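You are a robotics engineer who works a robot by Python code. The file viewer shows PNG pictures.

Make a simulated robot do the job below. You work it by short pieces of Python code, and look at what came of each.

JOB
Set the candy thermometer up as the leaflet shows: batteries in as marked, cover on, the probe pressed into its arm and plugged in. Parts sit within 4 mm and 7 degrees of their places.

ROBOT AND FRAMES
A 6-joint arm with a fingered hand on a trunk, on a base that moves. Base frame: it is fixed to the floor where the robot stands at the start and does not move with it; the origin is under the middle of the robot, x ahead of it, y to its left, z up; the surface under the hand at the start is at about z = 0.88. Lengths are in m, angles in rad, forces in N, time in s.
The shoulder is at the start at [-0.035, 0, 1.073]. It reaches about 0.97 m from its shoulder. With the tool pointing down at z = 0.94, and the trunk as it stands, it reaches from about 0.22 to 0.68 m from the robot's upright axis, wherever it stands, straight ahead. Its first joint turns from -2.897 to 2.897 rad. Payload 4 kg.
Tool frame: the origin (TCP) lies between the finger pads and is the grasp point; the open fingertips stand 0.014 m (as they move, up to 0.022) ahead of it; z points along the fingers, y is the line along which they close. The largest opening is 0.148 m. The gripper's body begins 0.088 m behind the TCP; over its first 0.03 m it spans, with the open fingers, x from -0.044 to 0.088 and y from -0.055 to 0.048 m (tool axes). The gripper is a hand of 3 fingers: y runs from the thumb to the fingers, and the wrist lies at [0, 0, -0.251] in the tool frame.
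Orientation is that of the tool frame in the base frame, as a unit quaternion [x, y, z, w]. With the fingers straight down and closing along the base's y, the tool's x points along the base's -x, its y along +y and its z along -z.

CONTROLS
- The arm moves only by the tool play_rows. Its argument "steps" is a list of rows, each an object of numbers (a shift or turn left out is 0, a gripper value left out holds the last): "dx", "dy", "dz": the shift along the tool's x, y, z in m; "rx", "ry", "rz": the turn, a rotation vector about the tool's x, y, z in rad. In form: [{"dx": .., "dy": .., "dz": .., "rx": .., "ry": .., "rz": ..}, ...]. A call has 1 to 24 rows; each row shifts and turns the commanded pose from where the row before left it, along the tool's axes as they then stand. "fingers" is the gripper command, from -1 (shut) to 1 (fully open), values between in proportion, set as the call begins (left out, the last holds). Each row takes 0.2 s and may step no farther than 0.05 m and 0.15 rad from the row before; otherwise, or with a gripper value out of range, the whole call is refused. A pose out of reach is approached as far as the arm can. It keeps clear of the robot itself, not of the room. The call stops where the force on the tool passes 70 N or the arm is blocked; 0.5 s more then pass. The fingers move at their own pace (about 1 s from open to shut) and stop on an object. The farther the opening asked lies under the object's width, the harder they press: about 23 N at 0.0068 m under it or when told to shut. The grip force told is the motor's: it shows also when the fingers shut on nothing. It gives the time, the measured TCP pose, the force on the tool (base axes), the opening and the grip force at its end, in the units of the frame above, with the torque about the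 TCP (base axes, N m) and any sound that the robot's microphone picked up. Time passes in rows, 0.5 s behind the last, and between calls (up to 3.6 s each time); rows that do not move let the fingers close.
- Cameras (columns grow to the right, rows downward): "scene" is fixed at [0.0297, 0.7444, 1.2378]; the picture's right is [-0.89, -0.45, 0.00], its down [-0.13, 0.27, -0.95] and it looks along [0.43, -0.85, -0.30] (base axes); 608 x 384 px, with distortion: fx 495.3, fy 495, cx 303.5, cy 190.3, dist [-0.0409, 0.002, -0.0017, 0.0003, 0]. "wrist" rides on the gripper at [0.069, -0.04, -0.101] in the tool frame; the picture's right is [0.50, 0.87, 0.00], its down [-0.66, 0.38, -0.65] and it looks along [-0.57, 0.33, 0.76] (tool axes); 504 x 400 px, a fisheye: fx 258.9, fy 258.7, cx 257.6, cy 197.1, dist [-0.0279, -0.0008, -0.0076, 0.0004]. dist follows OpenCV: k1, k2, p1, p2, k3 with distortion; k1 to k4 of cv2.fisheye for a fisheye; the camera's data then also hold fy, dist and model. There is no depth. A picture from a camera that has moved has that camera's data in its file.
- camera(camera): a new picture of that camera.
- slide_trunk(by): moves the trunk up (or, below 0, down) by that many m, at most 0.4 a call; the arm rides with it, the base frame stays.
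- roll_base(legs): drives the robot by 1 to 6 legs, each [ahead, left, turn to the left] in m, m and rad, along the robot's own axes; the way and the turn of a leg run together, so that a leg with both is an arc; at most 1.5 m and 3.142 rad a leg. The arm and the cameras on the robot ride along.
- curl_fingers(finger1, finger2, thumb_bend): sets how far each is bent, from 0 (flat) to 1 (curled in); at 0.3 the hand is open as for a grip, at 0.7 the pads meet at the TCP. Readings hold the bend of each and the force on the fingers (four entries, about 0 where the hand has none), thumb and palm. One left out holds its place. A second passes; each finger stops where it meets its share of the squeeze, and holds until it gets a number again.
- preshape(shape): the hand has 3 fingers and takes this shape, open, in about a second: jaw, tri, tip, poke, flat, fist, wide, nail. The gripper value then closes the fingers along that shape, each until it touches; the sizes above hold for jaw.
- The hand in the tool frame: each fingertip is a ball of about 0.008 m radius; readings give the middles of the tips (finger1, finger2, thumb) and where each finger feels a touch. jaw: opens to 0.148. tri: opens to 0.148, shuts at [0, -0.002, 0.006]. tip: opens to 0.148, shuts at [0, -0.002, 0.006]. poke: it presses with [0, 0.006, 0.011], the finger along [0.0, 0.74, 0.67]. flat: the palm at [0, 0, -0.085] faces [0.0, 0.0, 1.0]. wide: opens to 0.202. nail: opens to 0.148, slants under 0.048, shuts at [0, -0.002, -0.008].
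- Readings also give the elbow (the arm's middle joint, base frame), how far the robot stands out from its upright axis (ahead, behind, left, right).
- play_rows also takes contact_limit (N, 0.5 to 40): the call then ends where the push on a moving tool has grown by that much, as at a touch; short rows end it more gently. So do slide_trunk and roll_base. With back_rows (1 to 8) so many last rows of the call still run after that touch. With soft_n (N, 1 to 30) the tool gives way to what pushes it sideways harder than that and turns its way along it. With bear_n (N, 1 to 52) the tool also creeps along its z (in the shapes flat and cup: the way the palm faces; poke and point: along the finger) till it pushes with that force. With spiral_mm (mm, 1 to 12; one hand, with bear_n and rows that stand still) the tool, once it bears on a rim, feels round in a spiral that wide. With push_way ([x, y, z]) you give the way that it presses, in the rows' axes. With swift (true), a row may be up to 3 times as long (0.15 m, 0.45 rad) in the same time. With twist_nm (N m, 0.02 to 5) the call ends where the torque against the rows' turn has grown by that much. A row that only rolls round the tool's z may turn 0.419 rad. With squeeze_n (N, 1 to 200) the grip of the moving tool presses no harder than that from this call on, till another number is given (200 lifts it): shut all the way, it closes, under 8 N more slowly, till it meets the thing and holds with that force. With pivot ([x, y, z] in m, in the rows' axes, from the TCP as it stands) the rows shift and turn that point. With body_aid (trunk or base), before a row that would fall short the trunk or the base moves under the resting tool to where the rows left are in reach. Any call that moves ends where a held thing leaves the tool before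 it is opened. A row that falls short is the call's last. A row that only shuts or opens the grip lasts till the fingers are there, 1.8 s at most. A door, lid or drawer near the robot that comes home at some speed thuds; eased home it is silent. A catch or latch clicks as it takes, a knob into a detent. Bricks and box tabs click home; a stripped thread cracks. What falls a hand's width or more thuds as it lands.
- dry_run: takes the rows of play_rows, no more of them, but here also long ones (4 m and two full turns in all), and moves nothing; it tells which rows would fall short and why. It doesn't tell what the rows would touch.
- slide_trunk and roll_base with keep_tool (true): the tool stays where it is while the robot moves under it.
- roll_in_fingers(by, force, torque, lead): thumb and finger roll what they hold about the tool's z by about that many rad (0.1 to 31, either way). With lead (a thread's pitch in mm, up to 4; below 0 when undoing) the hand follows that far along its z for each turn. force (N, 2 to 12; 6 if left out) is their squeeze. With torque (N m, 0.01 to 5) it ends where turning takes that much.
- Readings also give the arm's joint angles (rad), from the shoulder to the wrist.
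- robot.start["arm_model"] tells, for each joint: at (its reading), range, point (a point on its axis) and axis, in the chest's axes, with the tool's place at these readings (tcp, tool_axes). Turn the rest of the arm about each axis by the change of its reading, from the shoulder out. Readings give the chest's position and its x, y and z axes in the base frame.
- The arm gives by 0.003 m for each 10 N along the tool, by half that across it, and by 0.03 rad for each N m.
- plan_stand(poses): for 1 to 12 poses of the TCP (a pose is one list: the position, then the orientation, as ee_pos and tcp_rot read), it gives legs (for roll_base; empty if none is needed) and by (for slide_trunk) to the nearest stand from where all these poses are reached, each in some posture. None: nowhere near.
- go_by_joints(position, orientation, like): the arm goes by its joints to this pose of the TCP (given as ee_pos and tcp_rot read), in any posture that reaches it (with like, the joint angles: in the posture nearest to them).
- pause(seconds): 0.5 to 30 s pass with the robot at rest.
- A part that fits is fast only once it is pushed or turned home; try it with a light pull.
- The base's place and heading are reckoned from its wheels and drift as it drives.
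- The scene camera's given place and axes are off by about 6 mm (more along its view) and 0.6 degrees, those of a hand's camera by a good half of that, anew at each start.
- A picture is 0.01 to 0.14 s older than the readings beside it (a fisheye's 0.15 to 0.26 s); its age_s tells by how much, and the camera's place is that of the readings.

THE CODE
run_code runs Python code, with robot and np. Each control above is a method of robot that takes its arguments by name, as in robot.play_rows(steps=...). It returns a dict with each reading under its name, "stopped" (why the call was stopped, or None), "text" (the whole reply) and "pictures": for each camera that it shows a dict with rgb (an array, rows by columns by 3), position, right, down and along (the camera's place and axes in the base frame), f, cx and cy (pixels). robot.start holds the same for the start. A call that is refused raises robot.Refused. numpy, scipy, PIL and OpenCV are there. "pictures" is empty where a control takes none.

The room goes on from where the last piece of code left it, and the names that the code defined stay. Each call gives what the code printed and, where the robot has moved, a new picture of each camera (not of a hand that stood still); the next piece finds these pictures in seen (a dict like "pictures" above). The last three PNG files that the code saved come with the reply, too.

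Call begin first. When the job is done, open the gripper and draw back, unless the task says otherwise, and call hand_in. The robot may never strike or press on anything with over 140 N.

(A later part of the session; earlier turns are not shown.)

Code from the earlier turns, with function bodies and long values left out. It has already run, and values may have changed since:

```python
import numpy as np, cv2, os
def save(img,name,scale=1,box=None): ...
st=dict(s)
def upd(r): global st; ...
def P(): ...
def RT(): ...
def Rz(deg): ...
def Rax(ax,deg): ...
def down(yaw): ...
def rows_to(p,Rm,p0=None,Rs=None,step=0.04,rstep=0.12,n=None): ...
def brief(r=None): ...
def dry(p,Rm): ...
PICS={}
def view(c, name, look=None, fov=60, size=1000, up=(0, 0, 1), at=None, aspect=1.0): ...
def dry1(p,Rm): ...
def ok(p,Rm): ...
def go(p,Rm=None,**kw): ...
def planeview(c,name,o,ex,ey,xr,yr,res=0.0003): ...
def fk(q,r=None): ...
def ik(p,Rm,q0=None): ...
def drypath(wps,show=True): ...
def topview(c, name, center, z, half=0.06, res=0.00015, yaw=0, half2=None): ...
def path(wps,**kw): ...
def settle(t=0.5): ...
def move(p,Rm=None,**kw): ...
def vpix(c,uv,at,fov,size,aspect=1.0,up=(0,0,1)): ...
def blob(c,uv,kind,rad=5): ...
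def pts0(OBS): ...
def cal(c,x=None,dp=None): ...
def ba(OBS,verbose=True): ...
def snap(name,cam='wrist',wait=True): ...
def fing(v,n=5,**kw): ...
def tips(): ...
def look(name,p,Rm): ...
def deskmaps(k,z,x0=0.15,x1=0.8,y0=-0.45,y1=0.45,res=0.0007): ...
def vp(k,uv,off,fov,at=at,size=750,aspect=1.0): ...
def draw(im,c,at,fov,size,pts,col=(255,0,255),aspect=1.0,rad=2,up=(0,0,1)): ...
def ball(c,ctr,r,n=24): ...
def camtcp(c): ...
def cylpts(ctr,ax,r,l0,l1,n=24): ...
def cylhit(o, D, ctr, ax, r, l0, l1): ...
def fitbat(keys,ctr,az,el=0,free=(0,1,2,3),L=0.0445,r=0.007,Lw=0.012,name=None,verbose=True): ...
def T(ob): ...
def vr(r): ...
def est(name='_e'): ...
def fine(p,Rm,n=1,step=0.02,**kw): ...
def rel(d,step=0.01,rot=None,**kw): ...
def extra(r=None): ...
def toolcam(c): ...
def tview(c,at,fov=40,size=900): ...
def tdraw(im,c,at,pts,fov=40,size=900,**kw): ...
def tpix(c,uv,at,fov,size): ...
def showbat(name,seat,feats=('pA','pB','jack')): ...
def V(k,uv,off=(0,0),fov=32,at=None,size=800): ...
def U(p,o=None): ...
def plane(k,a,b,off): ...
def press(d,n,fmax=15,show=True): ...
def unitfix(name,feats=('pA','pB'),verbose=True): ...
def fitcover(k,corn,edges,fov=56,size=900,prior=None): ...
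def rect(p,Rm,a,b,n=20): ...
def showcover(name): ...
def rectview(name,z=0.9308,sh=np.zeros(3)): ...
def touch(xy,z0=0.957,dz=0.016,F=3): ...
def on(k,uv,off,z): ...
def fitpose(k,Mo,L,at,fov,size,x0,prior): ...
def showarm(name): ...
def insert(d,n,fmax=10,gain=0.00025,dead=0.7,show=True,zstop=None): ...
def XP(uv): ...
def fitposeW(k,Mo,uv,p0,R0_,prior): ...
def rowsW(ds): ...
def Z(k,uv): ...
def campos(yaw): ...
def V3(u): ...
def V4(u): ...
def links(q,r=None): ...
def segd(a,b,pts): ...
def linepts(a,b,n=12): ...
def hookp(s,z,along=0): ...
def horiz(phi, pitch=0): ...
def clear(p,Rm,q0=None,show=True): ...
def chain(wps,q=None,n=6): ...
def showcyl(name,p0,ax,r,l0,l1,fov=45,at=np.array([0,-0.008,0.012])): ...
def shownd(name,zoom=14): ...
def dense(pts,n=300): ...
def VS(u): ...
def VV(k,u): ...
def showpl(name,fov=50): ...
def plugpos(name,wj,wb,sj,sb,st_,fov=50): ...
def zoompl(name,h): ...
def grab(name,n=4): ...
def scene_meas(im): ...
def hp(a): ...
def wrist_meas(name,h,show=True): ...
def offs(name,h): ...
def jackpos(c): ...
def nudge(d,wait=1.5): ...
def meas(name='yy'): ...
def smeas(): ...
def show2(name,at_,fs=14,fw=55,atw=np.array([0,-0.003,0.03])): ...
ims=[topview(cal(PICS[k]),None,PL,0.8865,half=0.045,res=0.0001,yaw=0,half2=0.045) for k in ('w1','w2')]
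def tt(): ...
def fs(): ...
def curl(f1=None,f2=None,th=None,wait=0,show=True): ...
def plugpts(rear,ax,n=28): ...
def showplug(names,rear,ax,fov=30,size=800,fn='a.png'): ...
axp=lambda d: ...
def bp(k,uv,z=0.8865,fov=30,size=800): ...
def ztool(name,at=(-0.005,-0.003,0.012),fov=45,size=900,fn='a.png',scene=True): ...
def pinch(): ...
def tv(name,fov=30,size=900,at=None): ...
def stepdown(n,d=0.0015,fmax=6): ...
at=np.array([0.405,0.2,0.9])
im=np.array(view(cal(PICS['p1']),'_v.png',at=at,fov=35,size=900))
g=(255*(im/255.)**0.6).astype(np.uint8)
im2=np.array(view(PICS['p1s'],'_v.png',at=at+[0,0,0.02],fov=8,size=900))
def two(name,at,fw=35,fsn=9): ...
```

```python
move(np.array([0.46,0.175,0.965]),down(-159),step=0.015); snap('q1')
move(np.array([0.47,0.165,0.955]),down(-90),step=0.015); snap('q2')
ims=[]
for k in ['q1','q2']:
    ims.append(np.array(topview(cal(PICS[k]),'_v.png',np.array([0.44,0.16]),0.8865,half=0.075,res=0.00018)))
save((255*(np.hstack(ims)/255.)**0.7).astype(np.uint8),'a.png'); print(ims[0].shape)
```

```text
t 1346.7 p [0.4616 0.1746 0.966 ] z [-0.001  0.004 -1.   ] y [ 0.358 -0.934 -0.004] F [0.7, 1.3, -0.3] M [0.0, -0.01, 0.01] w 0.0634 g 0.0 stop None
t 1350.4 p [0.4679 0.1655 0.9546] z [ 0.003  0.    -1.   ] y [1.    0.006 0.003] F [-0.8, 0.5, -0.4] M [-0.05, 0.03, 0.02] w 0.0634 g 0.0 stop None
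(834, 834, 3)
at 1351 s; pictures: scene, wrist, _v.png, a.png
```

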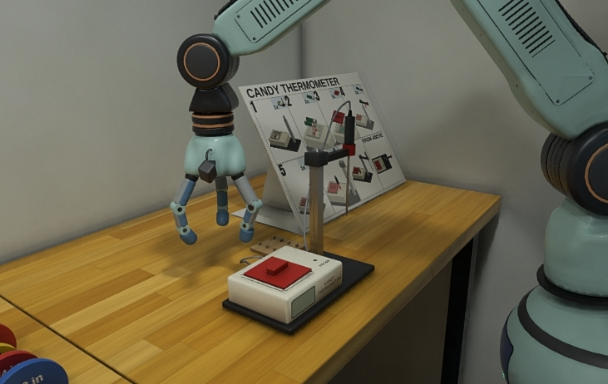

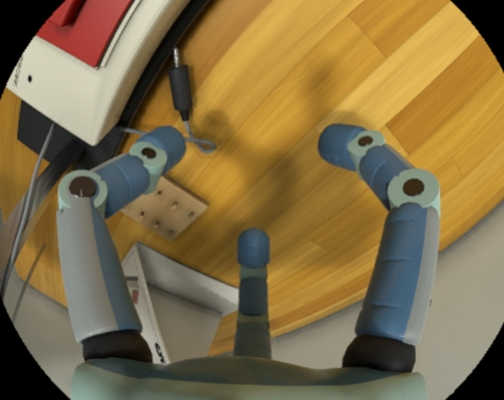

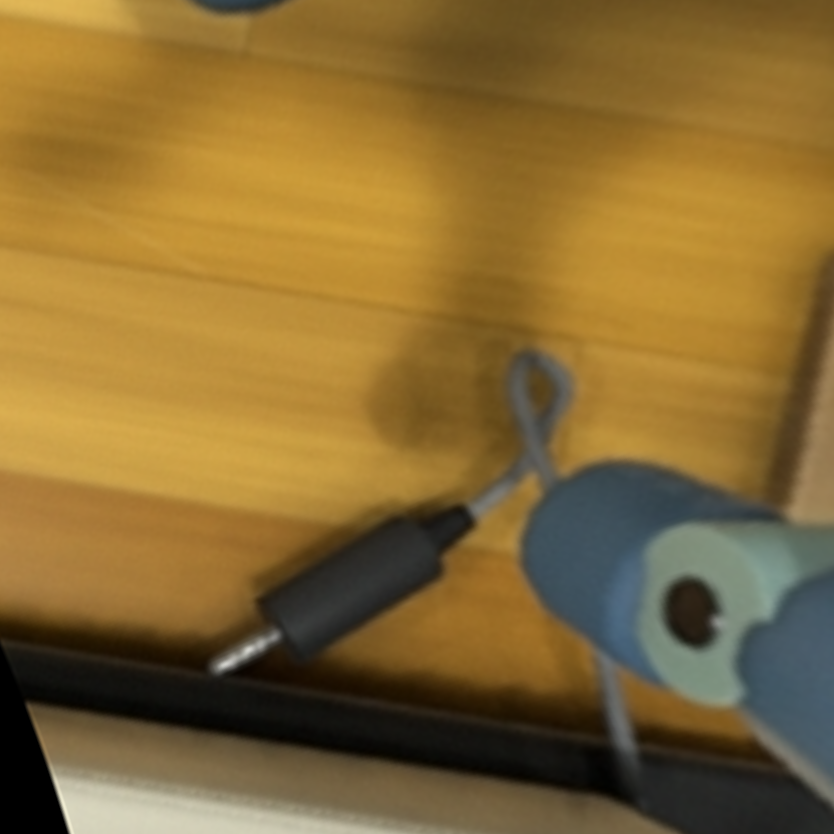

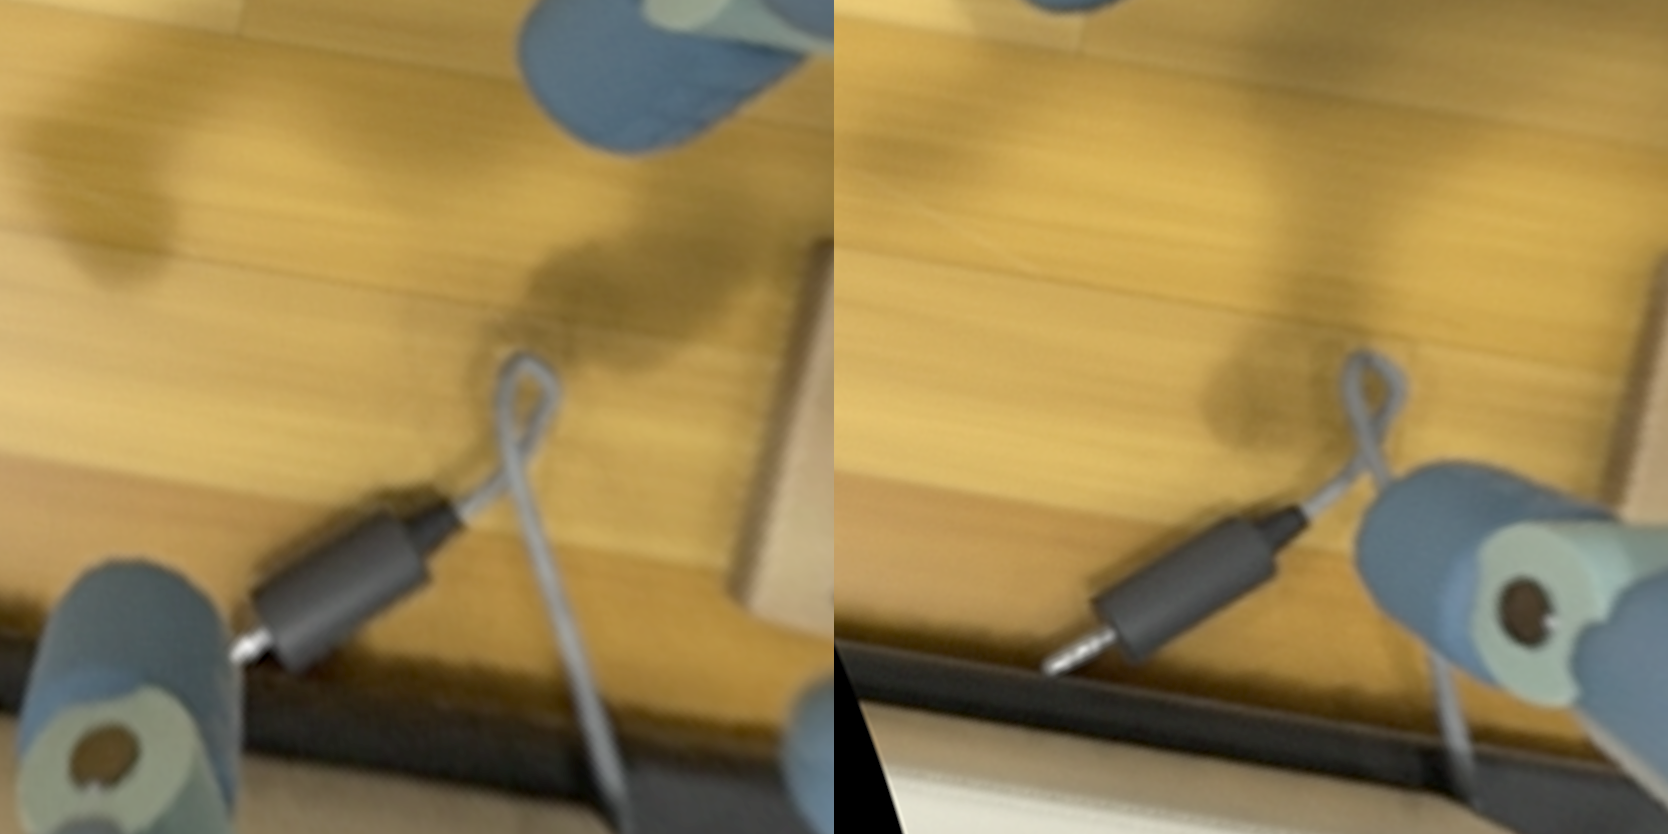

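```python
upd(robot.preshape(shape='jaw')) if False else None
print(vr(0.024))
move(np.array([0.455,0.15,0.965]),down(-178),step=0.02)
fing(vr(0.023),n=5); fs(); print(st['shape'])
fine(np.array([0.445,0.1395,0.915]),down(-178),n=2,step=0.01)
snap('q3')
im=np.array(topview(cal(PICS['q3']),'_v.png',np.array([0.44,0.14]),0.8865,half=0.075,res=0.00018))
save((255*(im/255.)**0.7).astype(np.uint8),'a.png')
```

```text
-0.5675675675675675
t 1354.3 p [0.4557 0.1509 0.9648] z [-0.002 -0.    -1.   ] y [ 0.028 -1.    -0.   ] F [0.3, -0.1, 0.3] M [-0.01, 0.0, -0.01] w 0.0634 g 0.1 stop None
bend [0.62, 0.62, 0.62] ff [0.0, 0.0, 0.0, 0.0, 0.0, 0.0] tips [[20.2, 11.2, 6.4], [-19.9, 11.0, 6.1], [0.0, -22.6, 6.5]] rho [23.1 22.7 22.6]
jaw
est [0.4464 0.1401 0.9151] err [0.0014 0.0006 0.0001] rot err deg [-0.48 -0.13  0.21] F [-0.1, -0.3, -0.4]
at 1360 s; pictures: scene, wrist, _v.png, a.png
```

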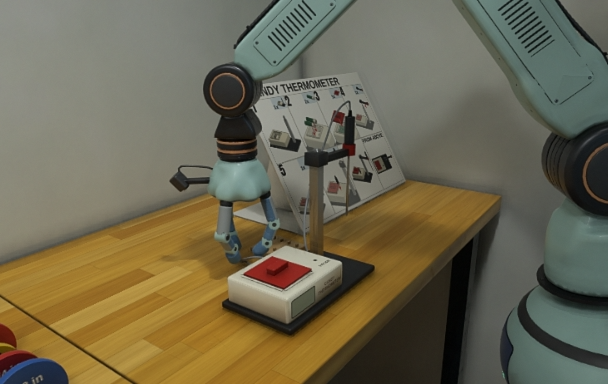

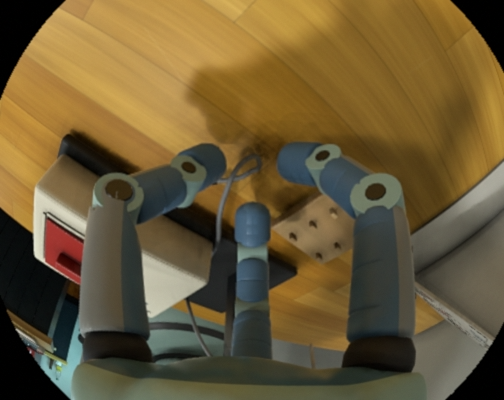

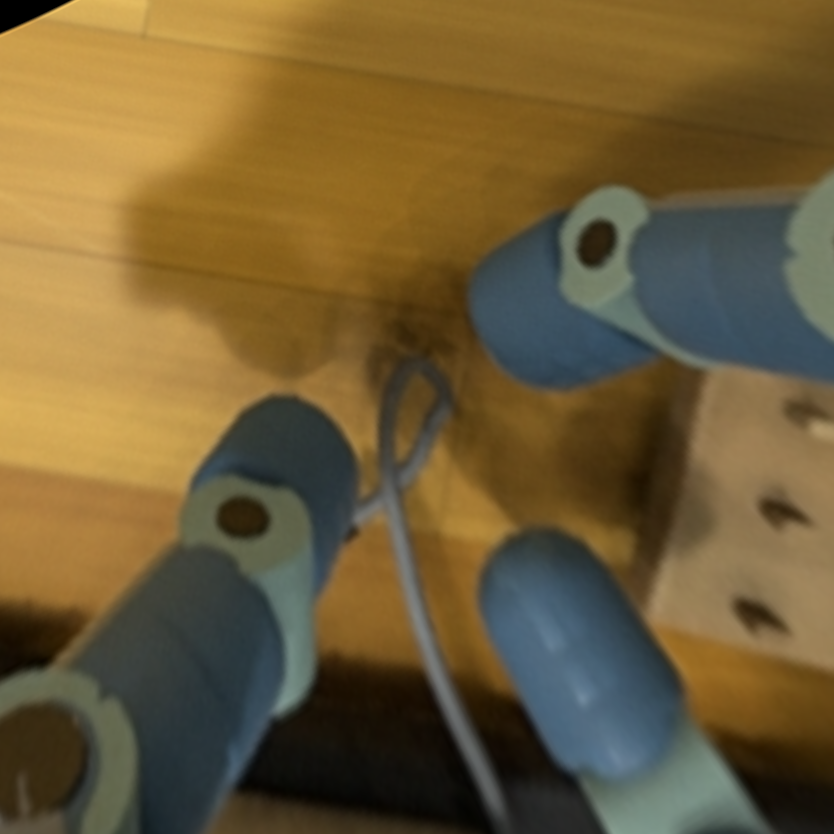

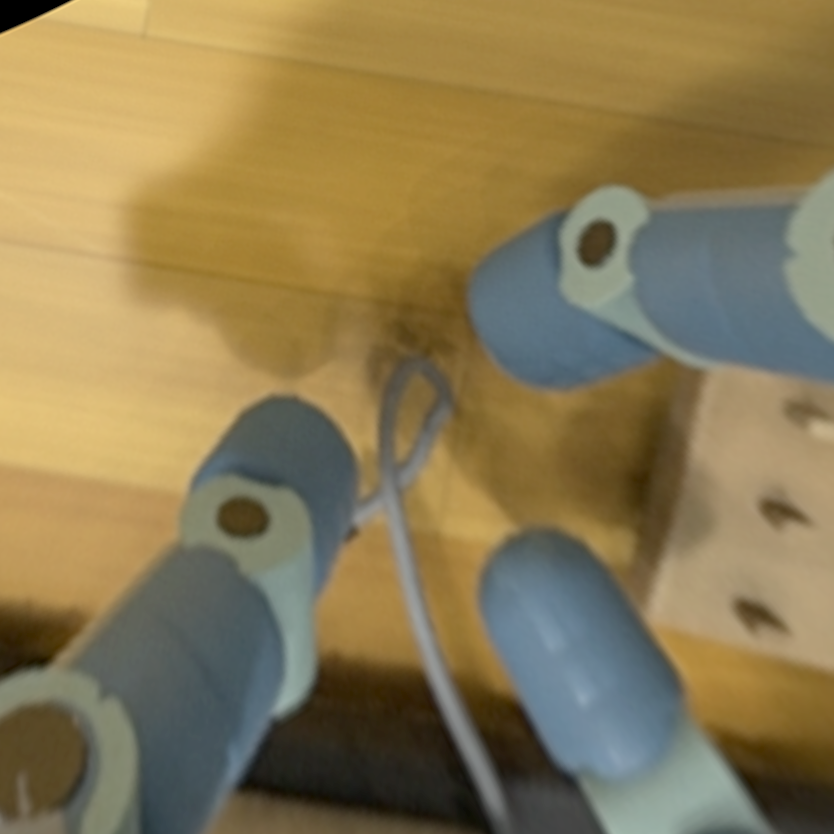

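```python
fine(np.array([0.4425,0.140,0.905]),down(-178),n=1,step=0.004)
rel([0,0,-0.009],step=0.0015,contact_limit=3); fs()
fing(-1,n=10,squeeze_n=6); fs()
rel([0,0,0.008],step=0.002); fs()
ztool('q4',at=(0,0,0.015))
```

```text
est [0.4429 0.1398 0.9048] err [ 0.0004 -0.0002 -0.0002] rot err deg [ 0.12 -0.34  0.3 ] F [0.1, -0.7, 0.7]
t 1363.6 p [0.4425 0.1401 0.8964] z [ 0.006  0.004 -1.   ] y [ 0.04  -0.999 -0.004] F [-0.1, -0.3, 1.1] M [-0.02, 0.05, 0.0] w 0.0293 g 0.1 stop None
bend [0.62, 0.62, 0.62] ff [0.1, 1.3, 0.0, 0.1, 0.1, 0.0] tips [[20.2, 11.2, 6.4], [-19.9, 11.0, 6.1], [0.0, -22.6, 6.5]] rho [23.1 22.7 22.6]
bend [0.68, 0.68, 0.7] ff [0.0, 4.3, 0.0, 0.0, 0.0, 0.1] tips [[8.5, 4.6, 7.7], [-8.8, 3.8, 8.1], [0.1, -5.4, 7.1]] rho [9.7 9.6 5.4]
t 1367.7 p [0.4439 0.1408 0.9019] z [ 0.006  0.004 -1.   ] y [ 0.04  -0.999 -0.004] F [0.1, 0.0, 0.0] M [0.01, 0.01, -0.01] w 0.0001 g 6.0 stop None
bend [0.68, 0.68, 0.7] ff [0.0, 0.1, 0.0, 0.0, 0.0, 0.0] tips [[8.5, 4.6, 7.7], [-8.8, 3.8, 8.1], [0.1, -5.4, 7.1]] rho [9.7 9.6 5.4]
at 1368 s; pictures: scene, wrist, _v.png, a.png
```

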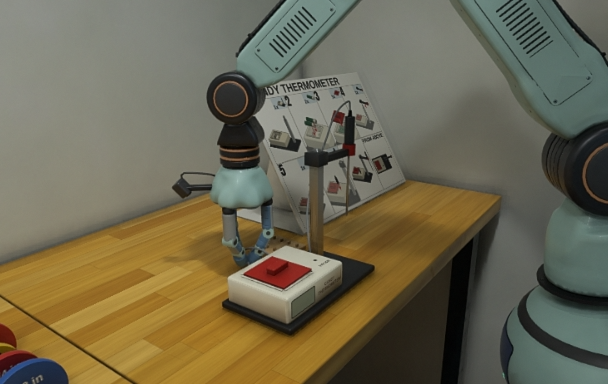

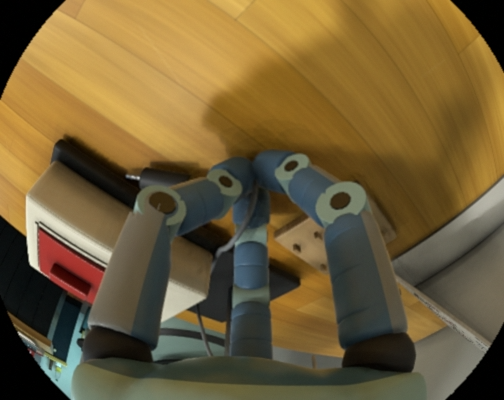

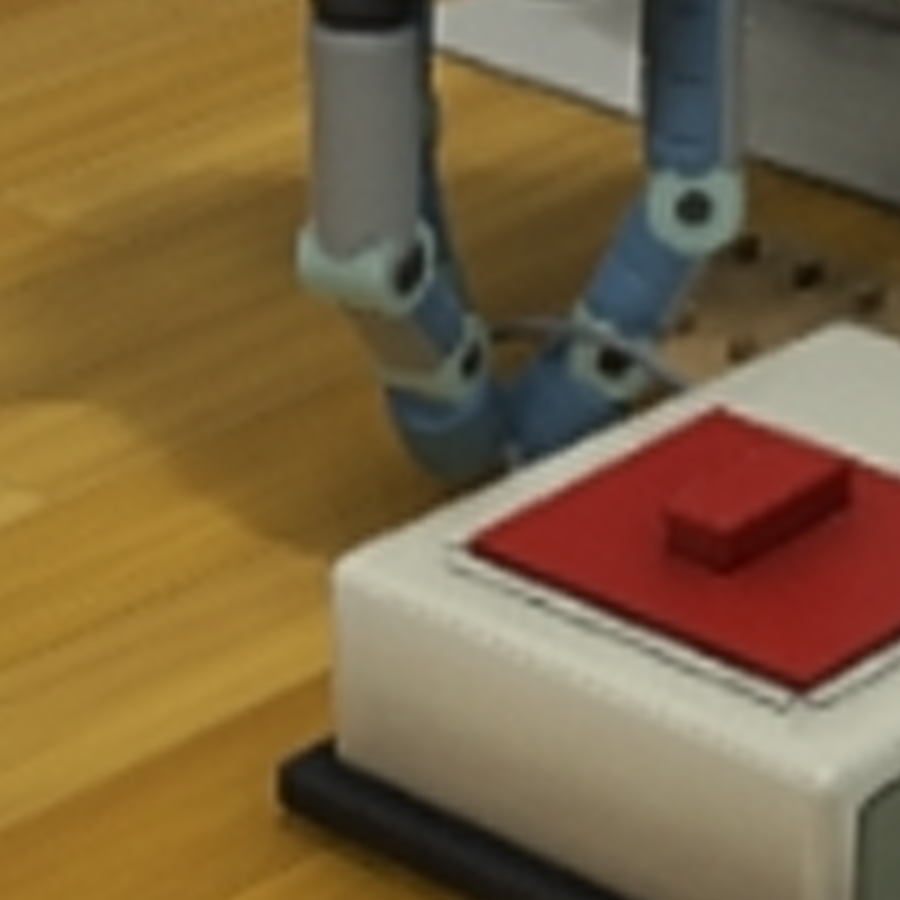

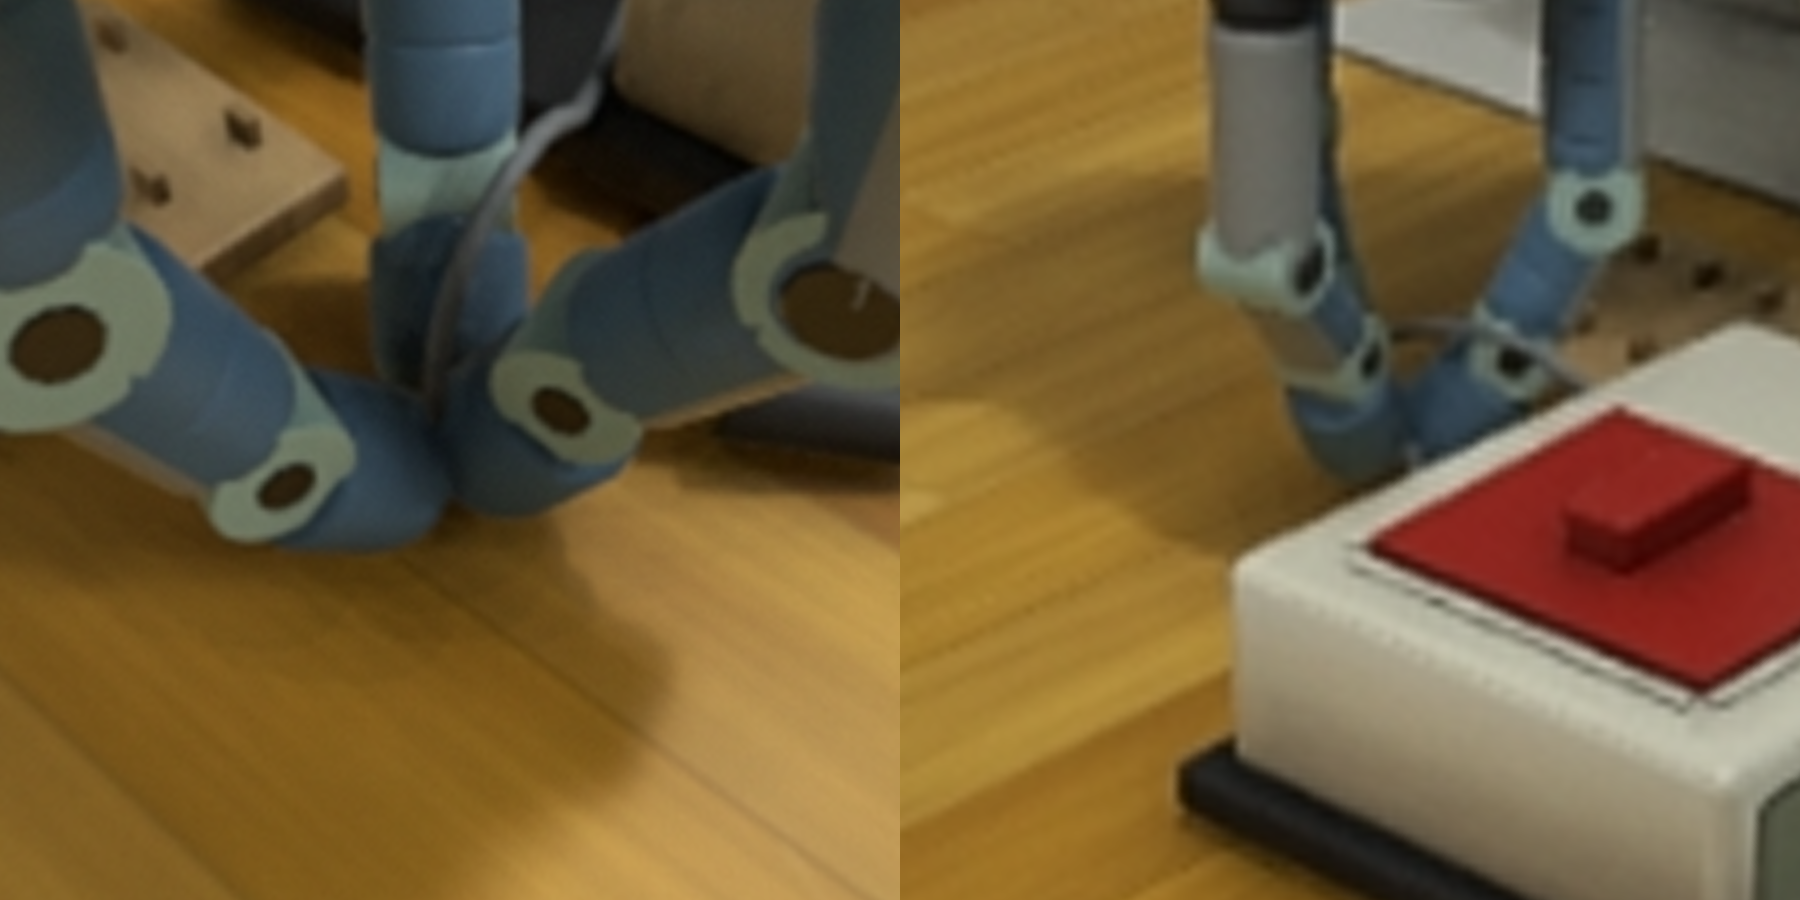

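```python
rel([0.02,0.01,0.012],step=0.002); fs()
rel([0.02,0.015,0.008],step=0.002); fs()
ztool('q5',at=(0,0,0.015),fov=55)
```

```text
t 1371.2 p [0.463  0.1494 0.914 ] z [ 0.006  0.002 -1.   ] y [ 0.04  -0.999 -0.002] F [0.1, 1.0, 0.3] M [0.01, -0.02, 0.01] w 0.0001 g 6.2 stop None
bend [0.68, 0.68, 0.7] ff [0.0, 0.1, 0.0, 0.0, 0.0, 0.0] tips [[8.5, 4.6, 7.7], [-7.6, 3.0, 7.3], [0.1, -5.4, 7.1]] rho [9.7 8.2 5.4]
t 1374.2 p [0.4846 0.1644 0.9238] z [ 0.006  0.002 -1.   ] y [ 0.04  -0.999 -0.002] F [0.6, -0.2, 0.6] M [0.02, -0.01, 0.02] w 0.0001 g 6.4 stop None
bend [0.68, 0.68, 0.7] ff [0.1, 0.1, 0.0, 0.0, 0.0, 0.0] tips [[8.5, 4.6, 7.7], [-7.6, 3.0, 7.3], [0.1, -5.4, 7.1]] rho [9.7 8.2 5.4]
at 1375 s; pictures: scene, wrist, _v.png, a.png
```

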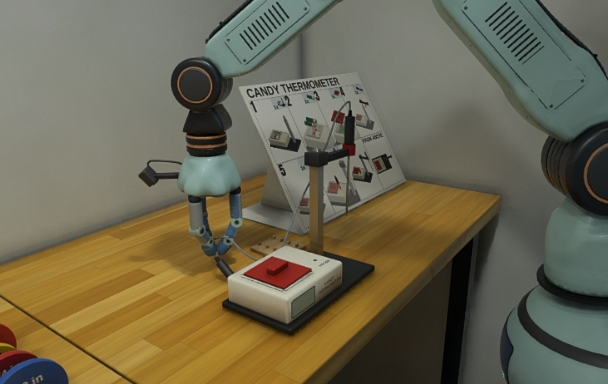

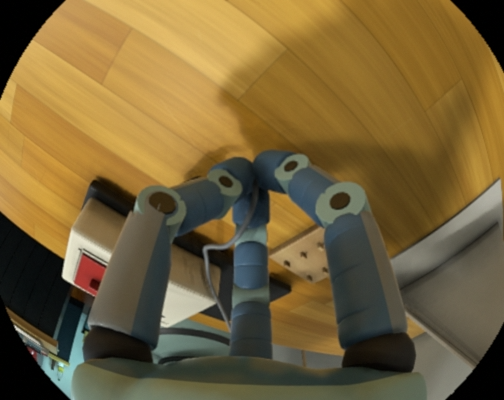

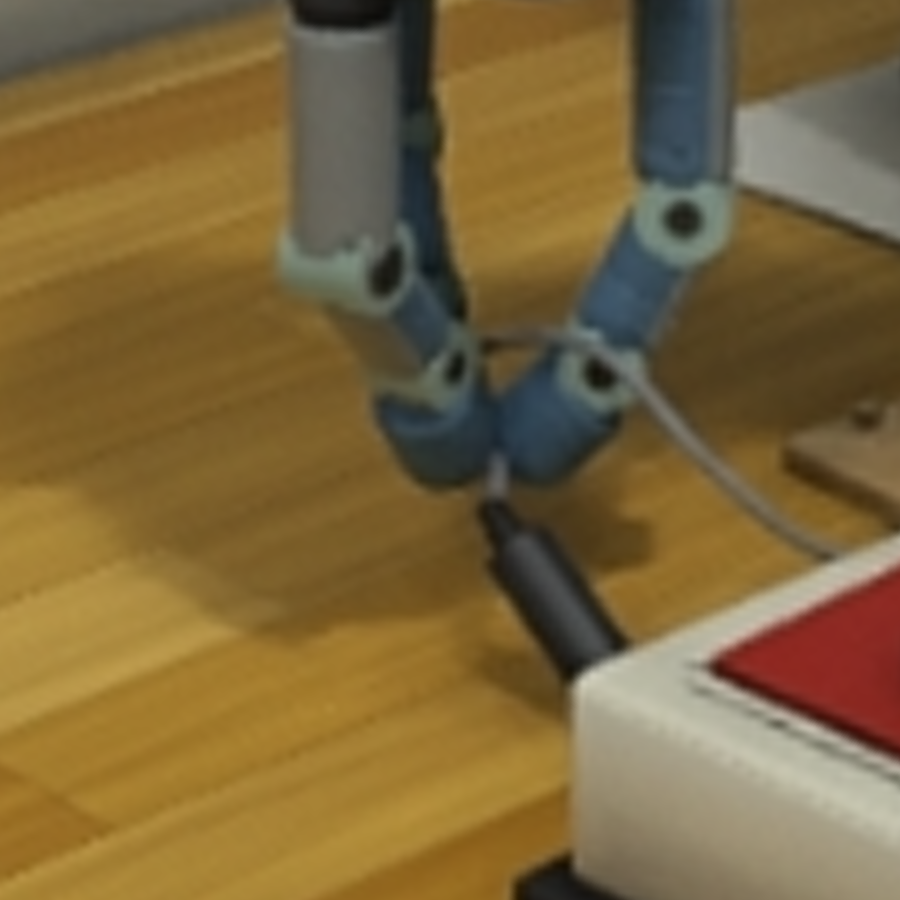

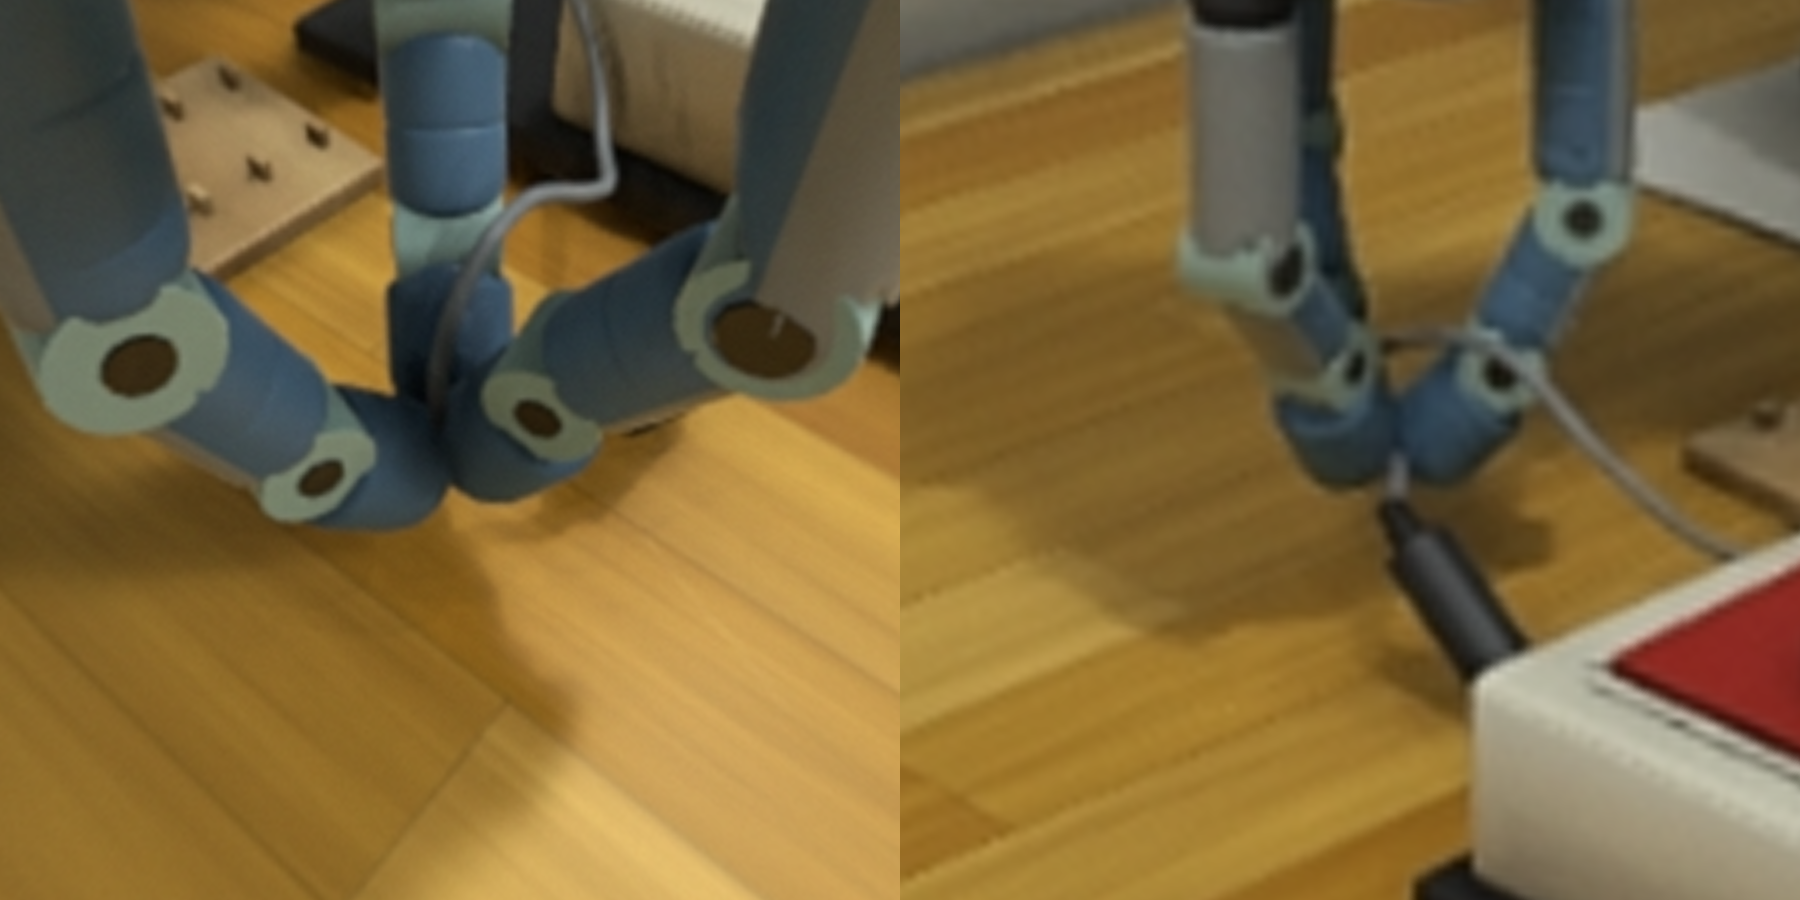

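```python
rel([0.0,0.01,0.012],step=0.002); 
rel([0.0,0.0,0.016],step=0.002); settle(1.5); fs()
ztool('q6',at=(0,0,0.035),fov=45)
```

```text
t 1376.7 p [0.4841 0.1737 0.9358] z [ 0.006  0.002 -1.   ] y [ 0.04  -0.999 -0.002] F [-0.1, -0.2, -0.3] M [0.03, 0.01, 0.01] w 0.0001 g 5.9 stop None
t 1378.8 p [0.4839 0.1749 0.9523] z [ 0.008  0.004 -1.   ] y [ 0.04  -0.999 -0.004] F [0.3, 0.8, -0.6] M [0.02, 0.01, 0.01] w 0.0001 g 6.1 stop None
bend [0.68, 0.68, 0.7] ff [0.0, 0.0, 0.0, 0.1, 0.1, 0.0] tips [[8.5, 4.6, 7.7], [-7.6, 3.0, 7.3], [0.1, -5.4, 7.1]] rho [9.7 8.2 5.4]
at 1381 s; pictures: scene, wrist, _v.png, a.png
```

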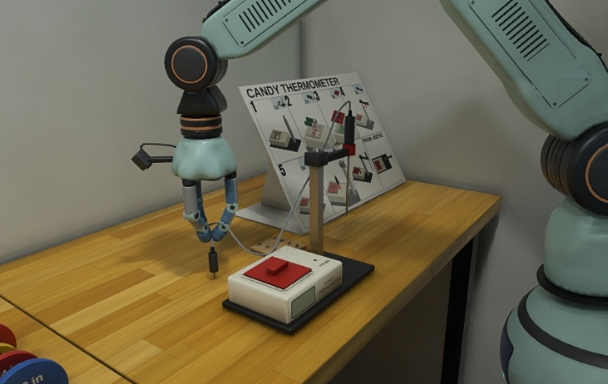

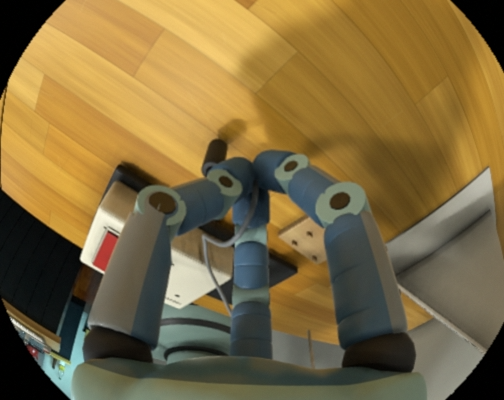

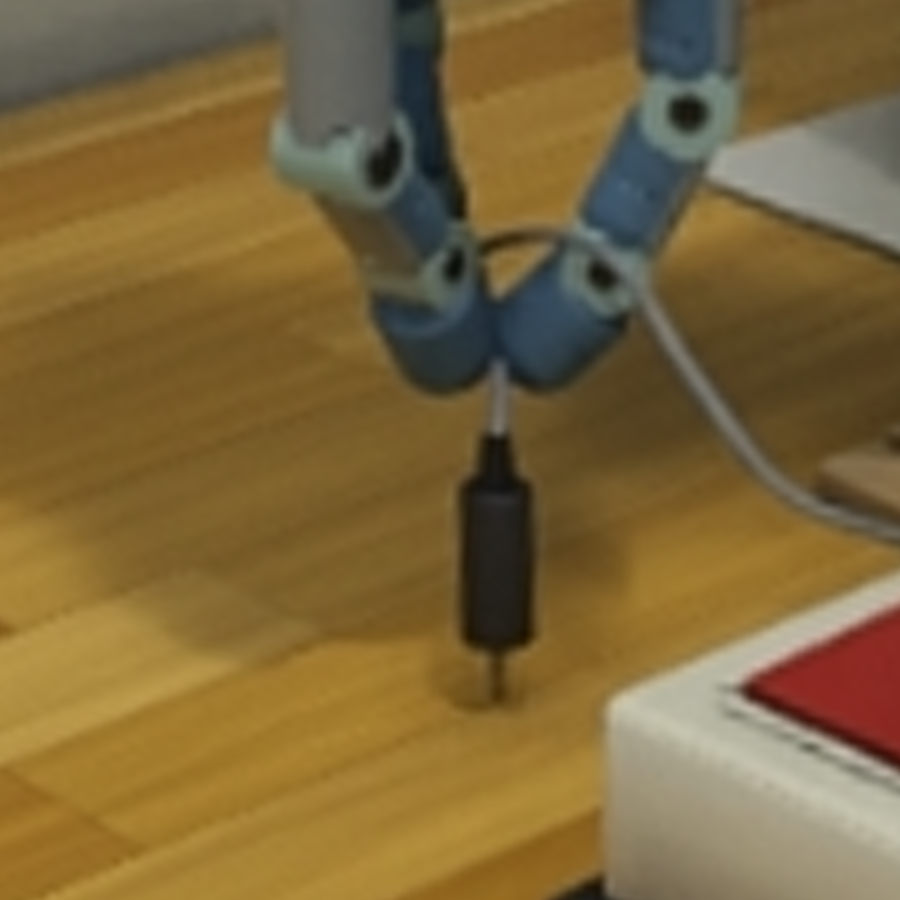

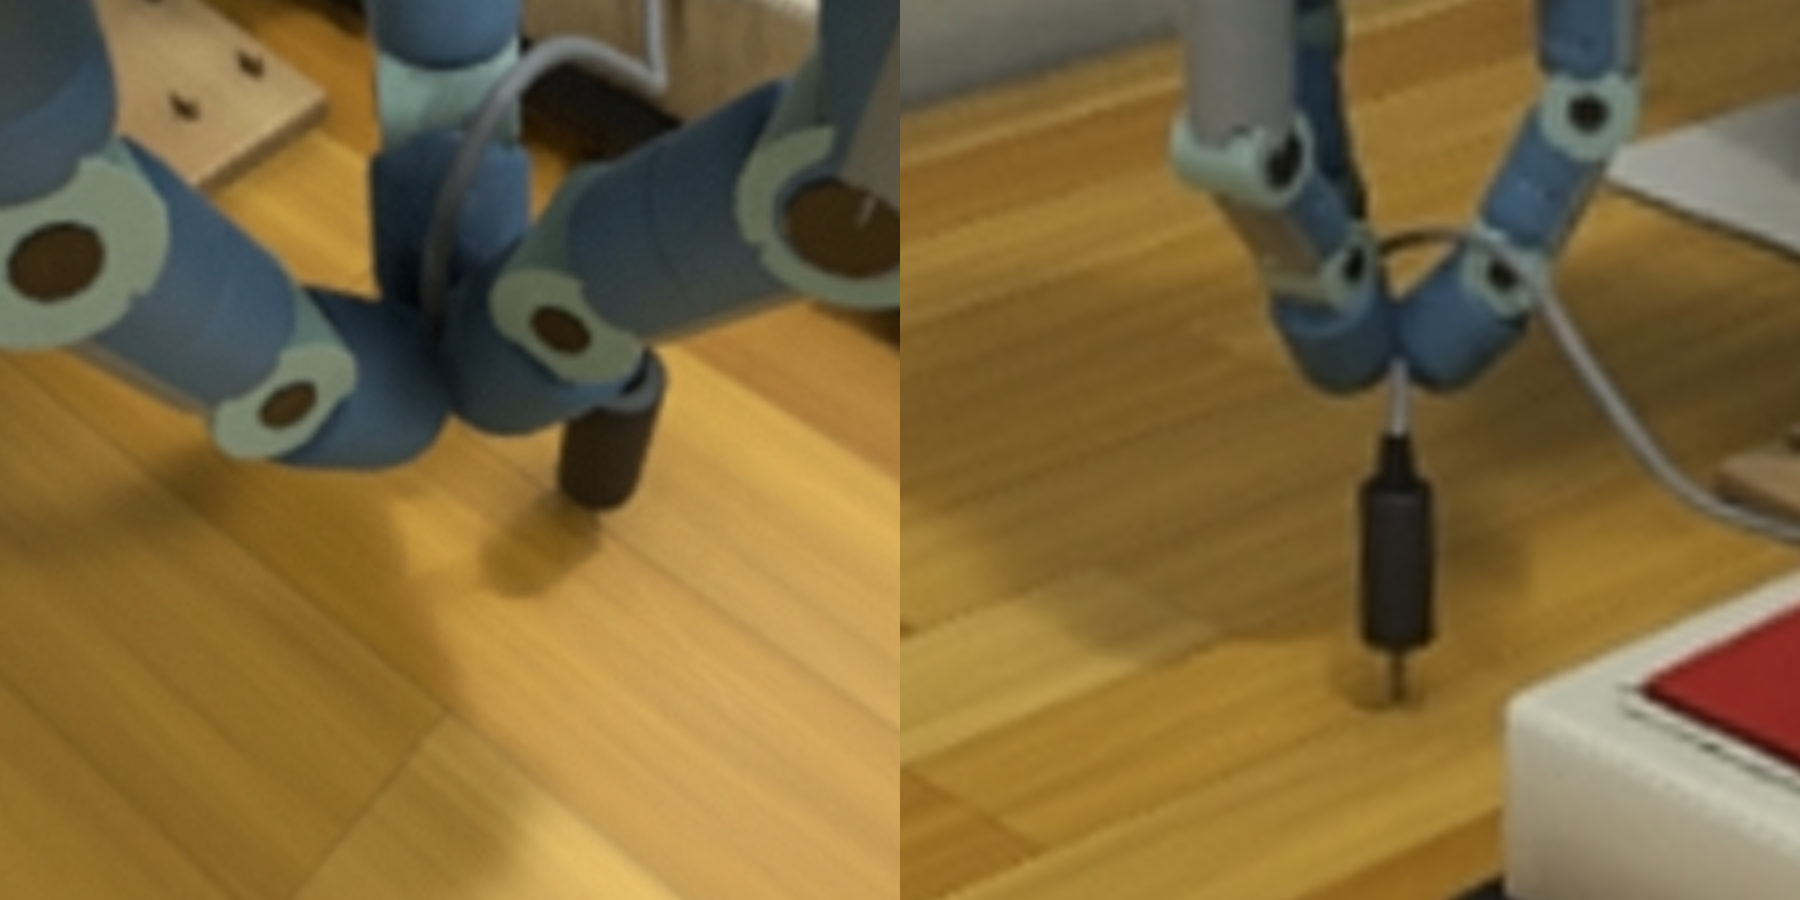

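```python
rel([0.03,-0.01,0.018],step=0.003); settle(1)
for b in [0.70,0.69]:
    curl(f1=b,f2=b,th=b,wait=1.5)
ztool('q7',at=(0,0,0.035),fov=45)
```

```text
t 1383.8 p [0.5135 0.162  0.9701] z [ 0.006  0.004 -1.   ] y [ 0.04  -0.999 -0.004] F [0.0, -0.2, -0.6] M [0.0, 0.02, 0.0] w 0.0001 g 6.0 stop None
bend [0.68, 0.69, 0.69] ff [0.0, 0.0, 0.1, 0.1, 0.1, 0.0] tips [[10.1, 5.2, 6.6], [-7.9, 5.0, 7.0], [0.3, -8.6, 5.6]] rho [11.4  9.3  8.6]
bend [0.68, 0.69, 0.68] ff [0.0, 0.0, 0.1, 0.0, 0.0, 0.0] tips [[10.1, 5.2, 6.6], [-8.7, 5.0, 5.6], [0.8, -9.0, 5.4]] rho [11.4 10.   9. ]
at 1391 s; pictures: scene, wrist, _v.png, a.png
```

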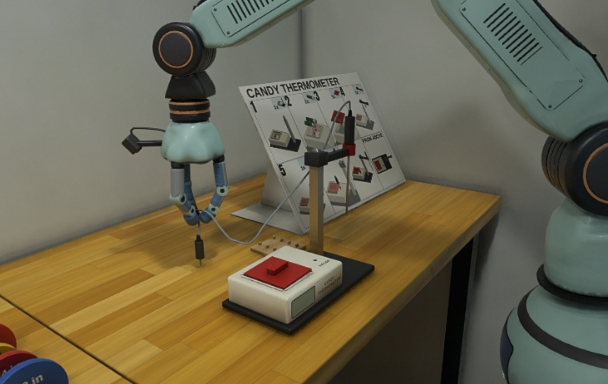

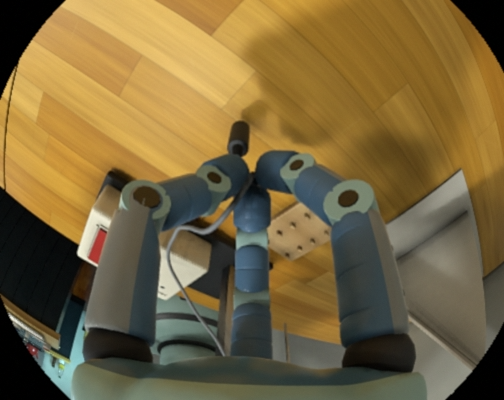

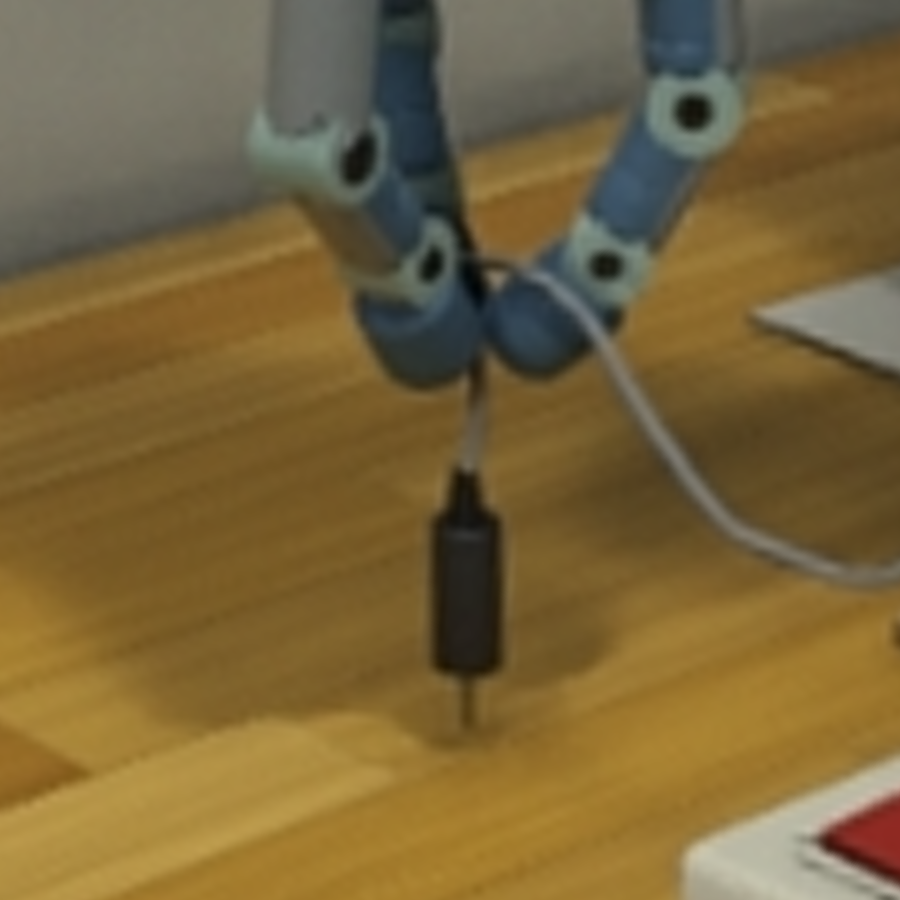

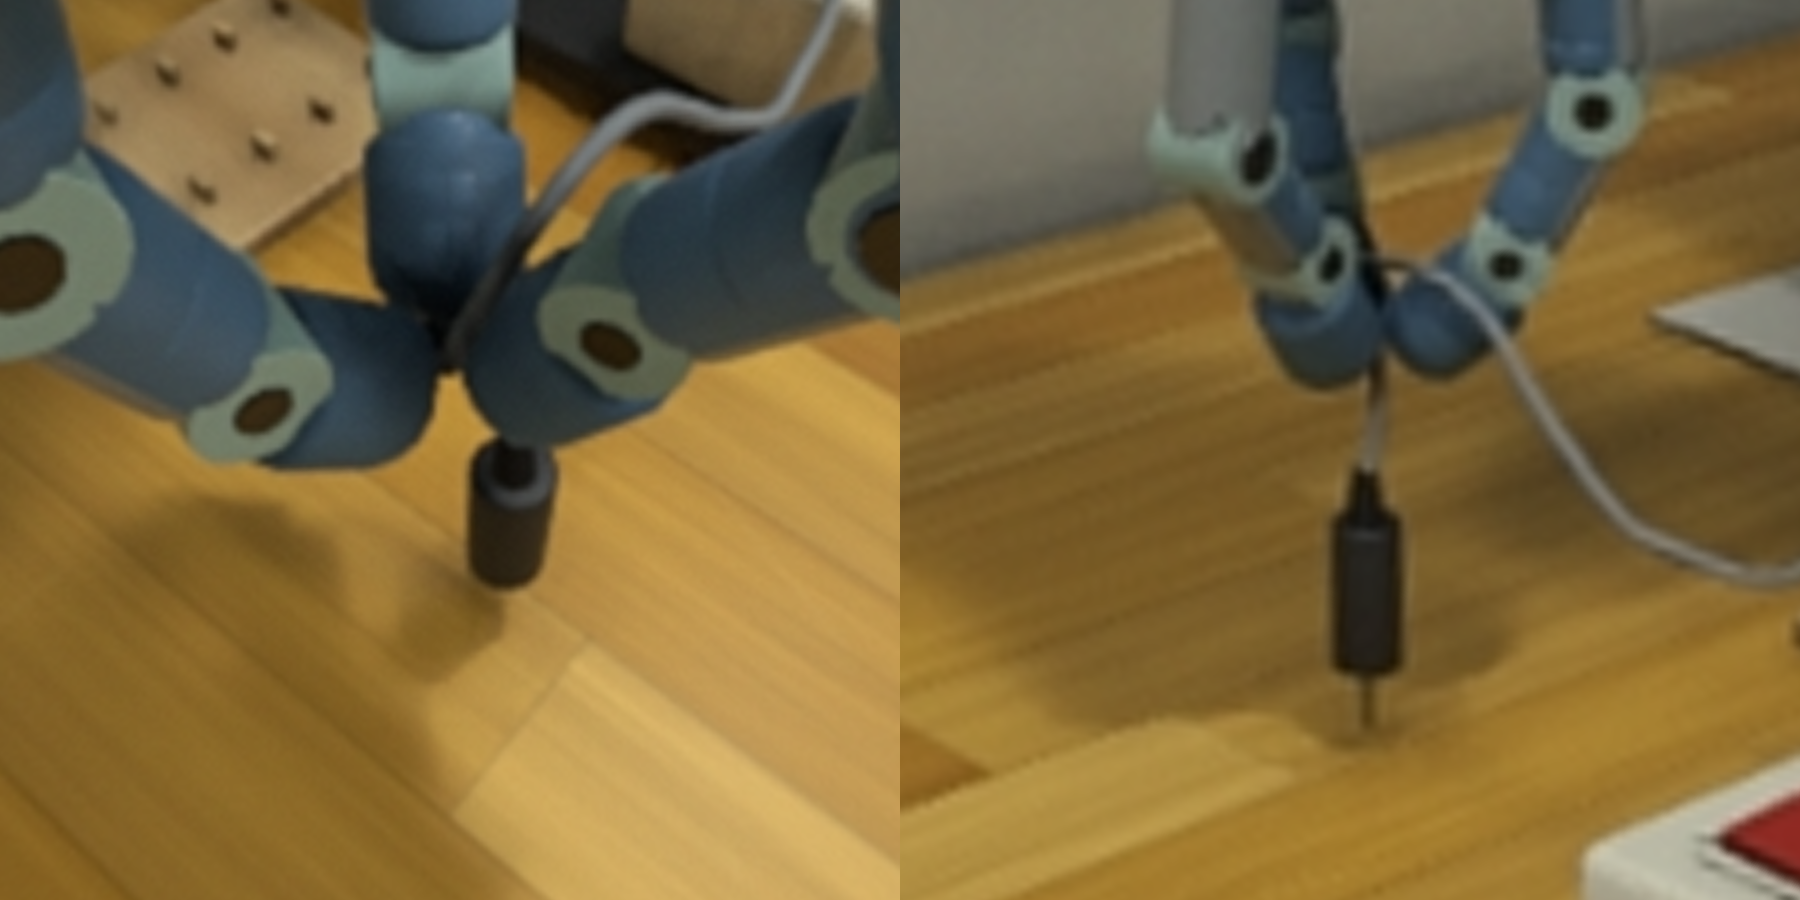

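```python
def zt(name,at=(0,0,0.03),fov=40,fsn=8,size=800,fn='a.png'):
    snap(name); snap(name+'s','scene',wait=False)
    im=np.array(tview(PICS[name],np.array(at,float),fov=fov,size=size))
    im2=np.array(view(PICS[name+'s'],'_v.png',at=P()+RT()@np.array(at,float)+[-0.005,-0.003,0],fov=fsn,size=size))
    out=(255*(np.hstack([im,im2])/255.)**0.75).astype(np.uint8)
    if fn: save(out,fn)
    return out
rel([0,0,-0.007],step=0.001); a=zt('r1',fn=None)
rel([0,0,-0.004],step=0.001); b=zt('r2',fn=None)
save(np.vstack([a,b]),'a.png'); fs()
```

```text
t 1392.4 p [0.5137 0.1634 0.9624] z [ 0.006  0.002 -1.   ] y [ 0.04  -0.999 -0.002] F [0.1, -0.7, -0.8] M [-0.01, -0.02, 0.01] w 0.0033 g 0.0 stop None
t 1394.4 p [0.5141 0.1638 0.9593] z [ 0.006  0.004 -1.   ] y [ 0.04  -0.999 -0.004] F [0.4, -0.7, 0.2] M [0.01, 0.03, 0.03] w 0.0034 g 0.1 stop None
bend [0.68, 0.69, 0.68] ff [0.1, 0.1, 0.1, 0.0, 0.1, 0.1] tips [[10.1, 5.2, 6.6], [-8.7, 5.0, 5.6], [0.8, -9.0, 5.4]] rho [11.4 10.   9. ]
at 1395 s; pictures: scene, wrist, _v.png, a.png
```

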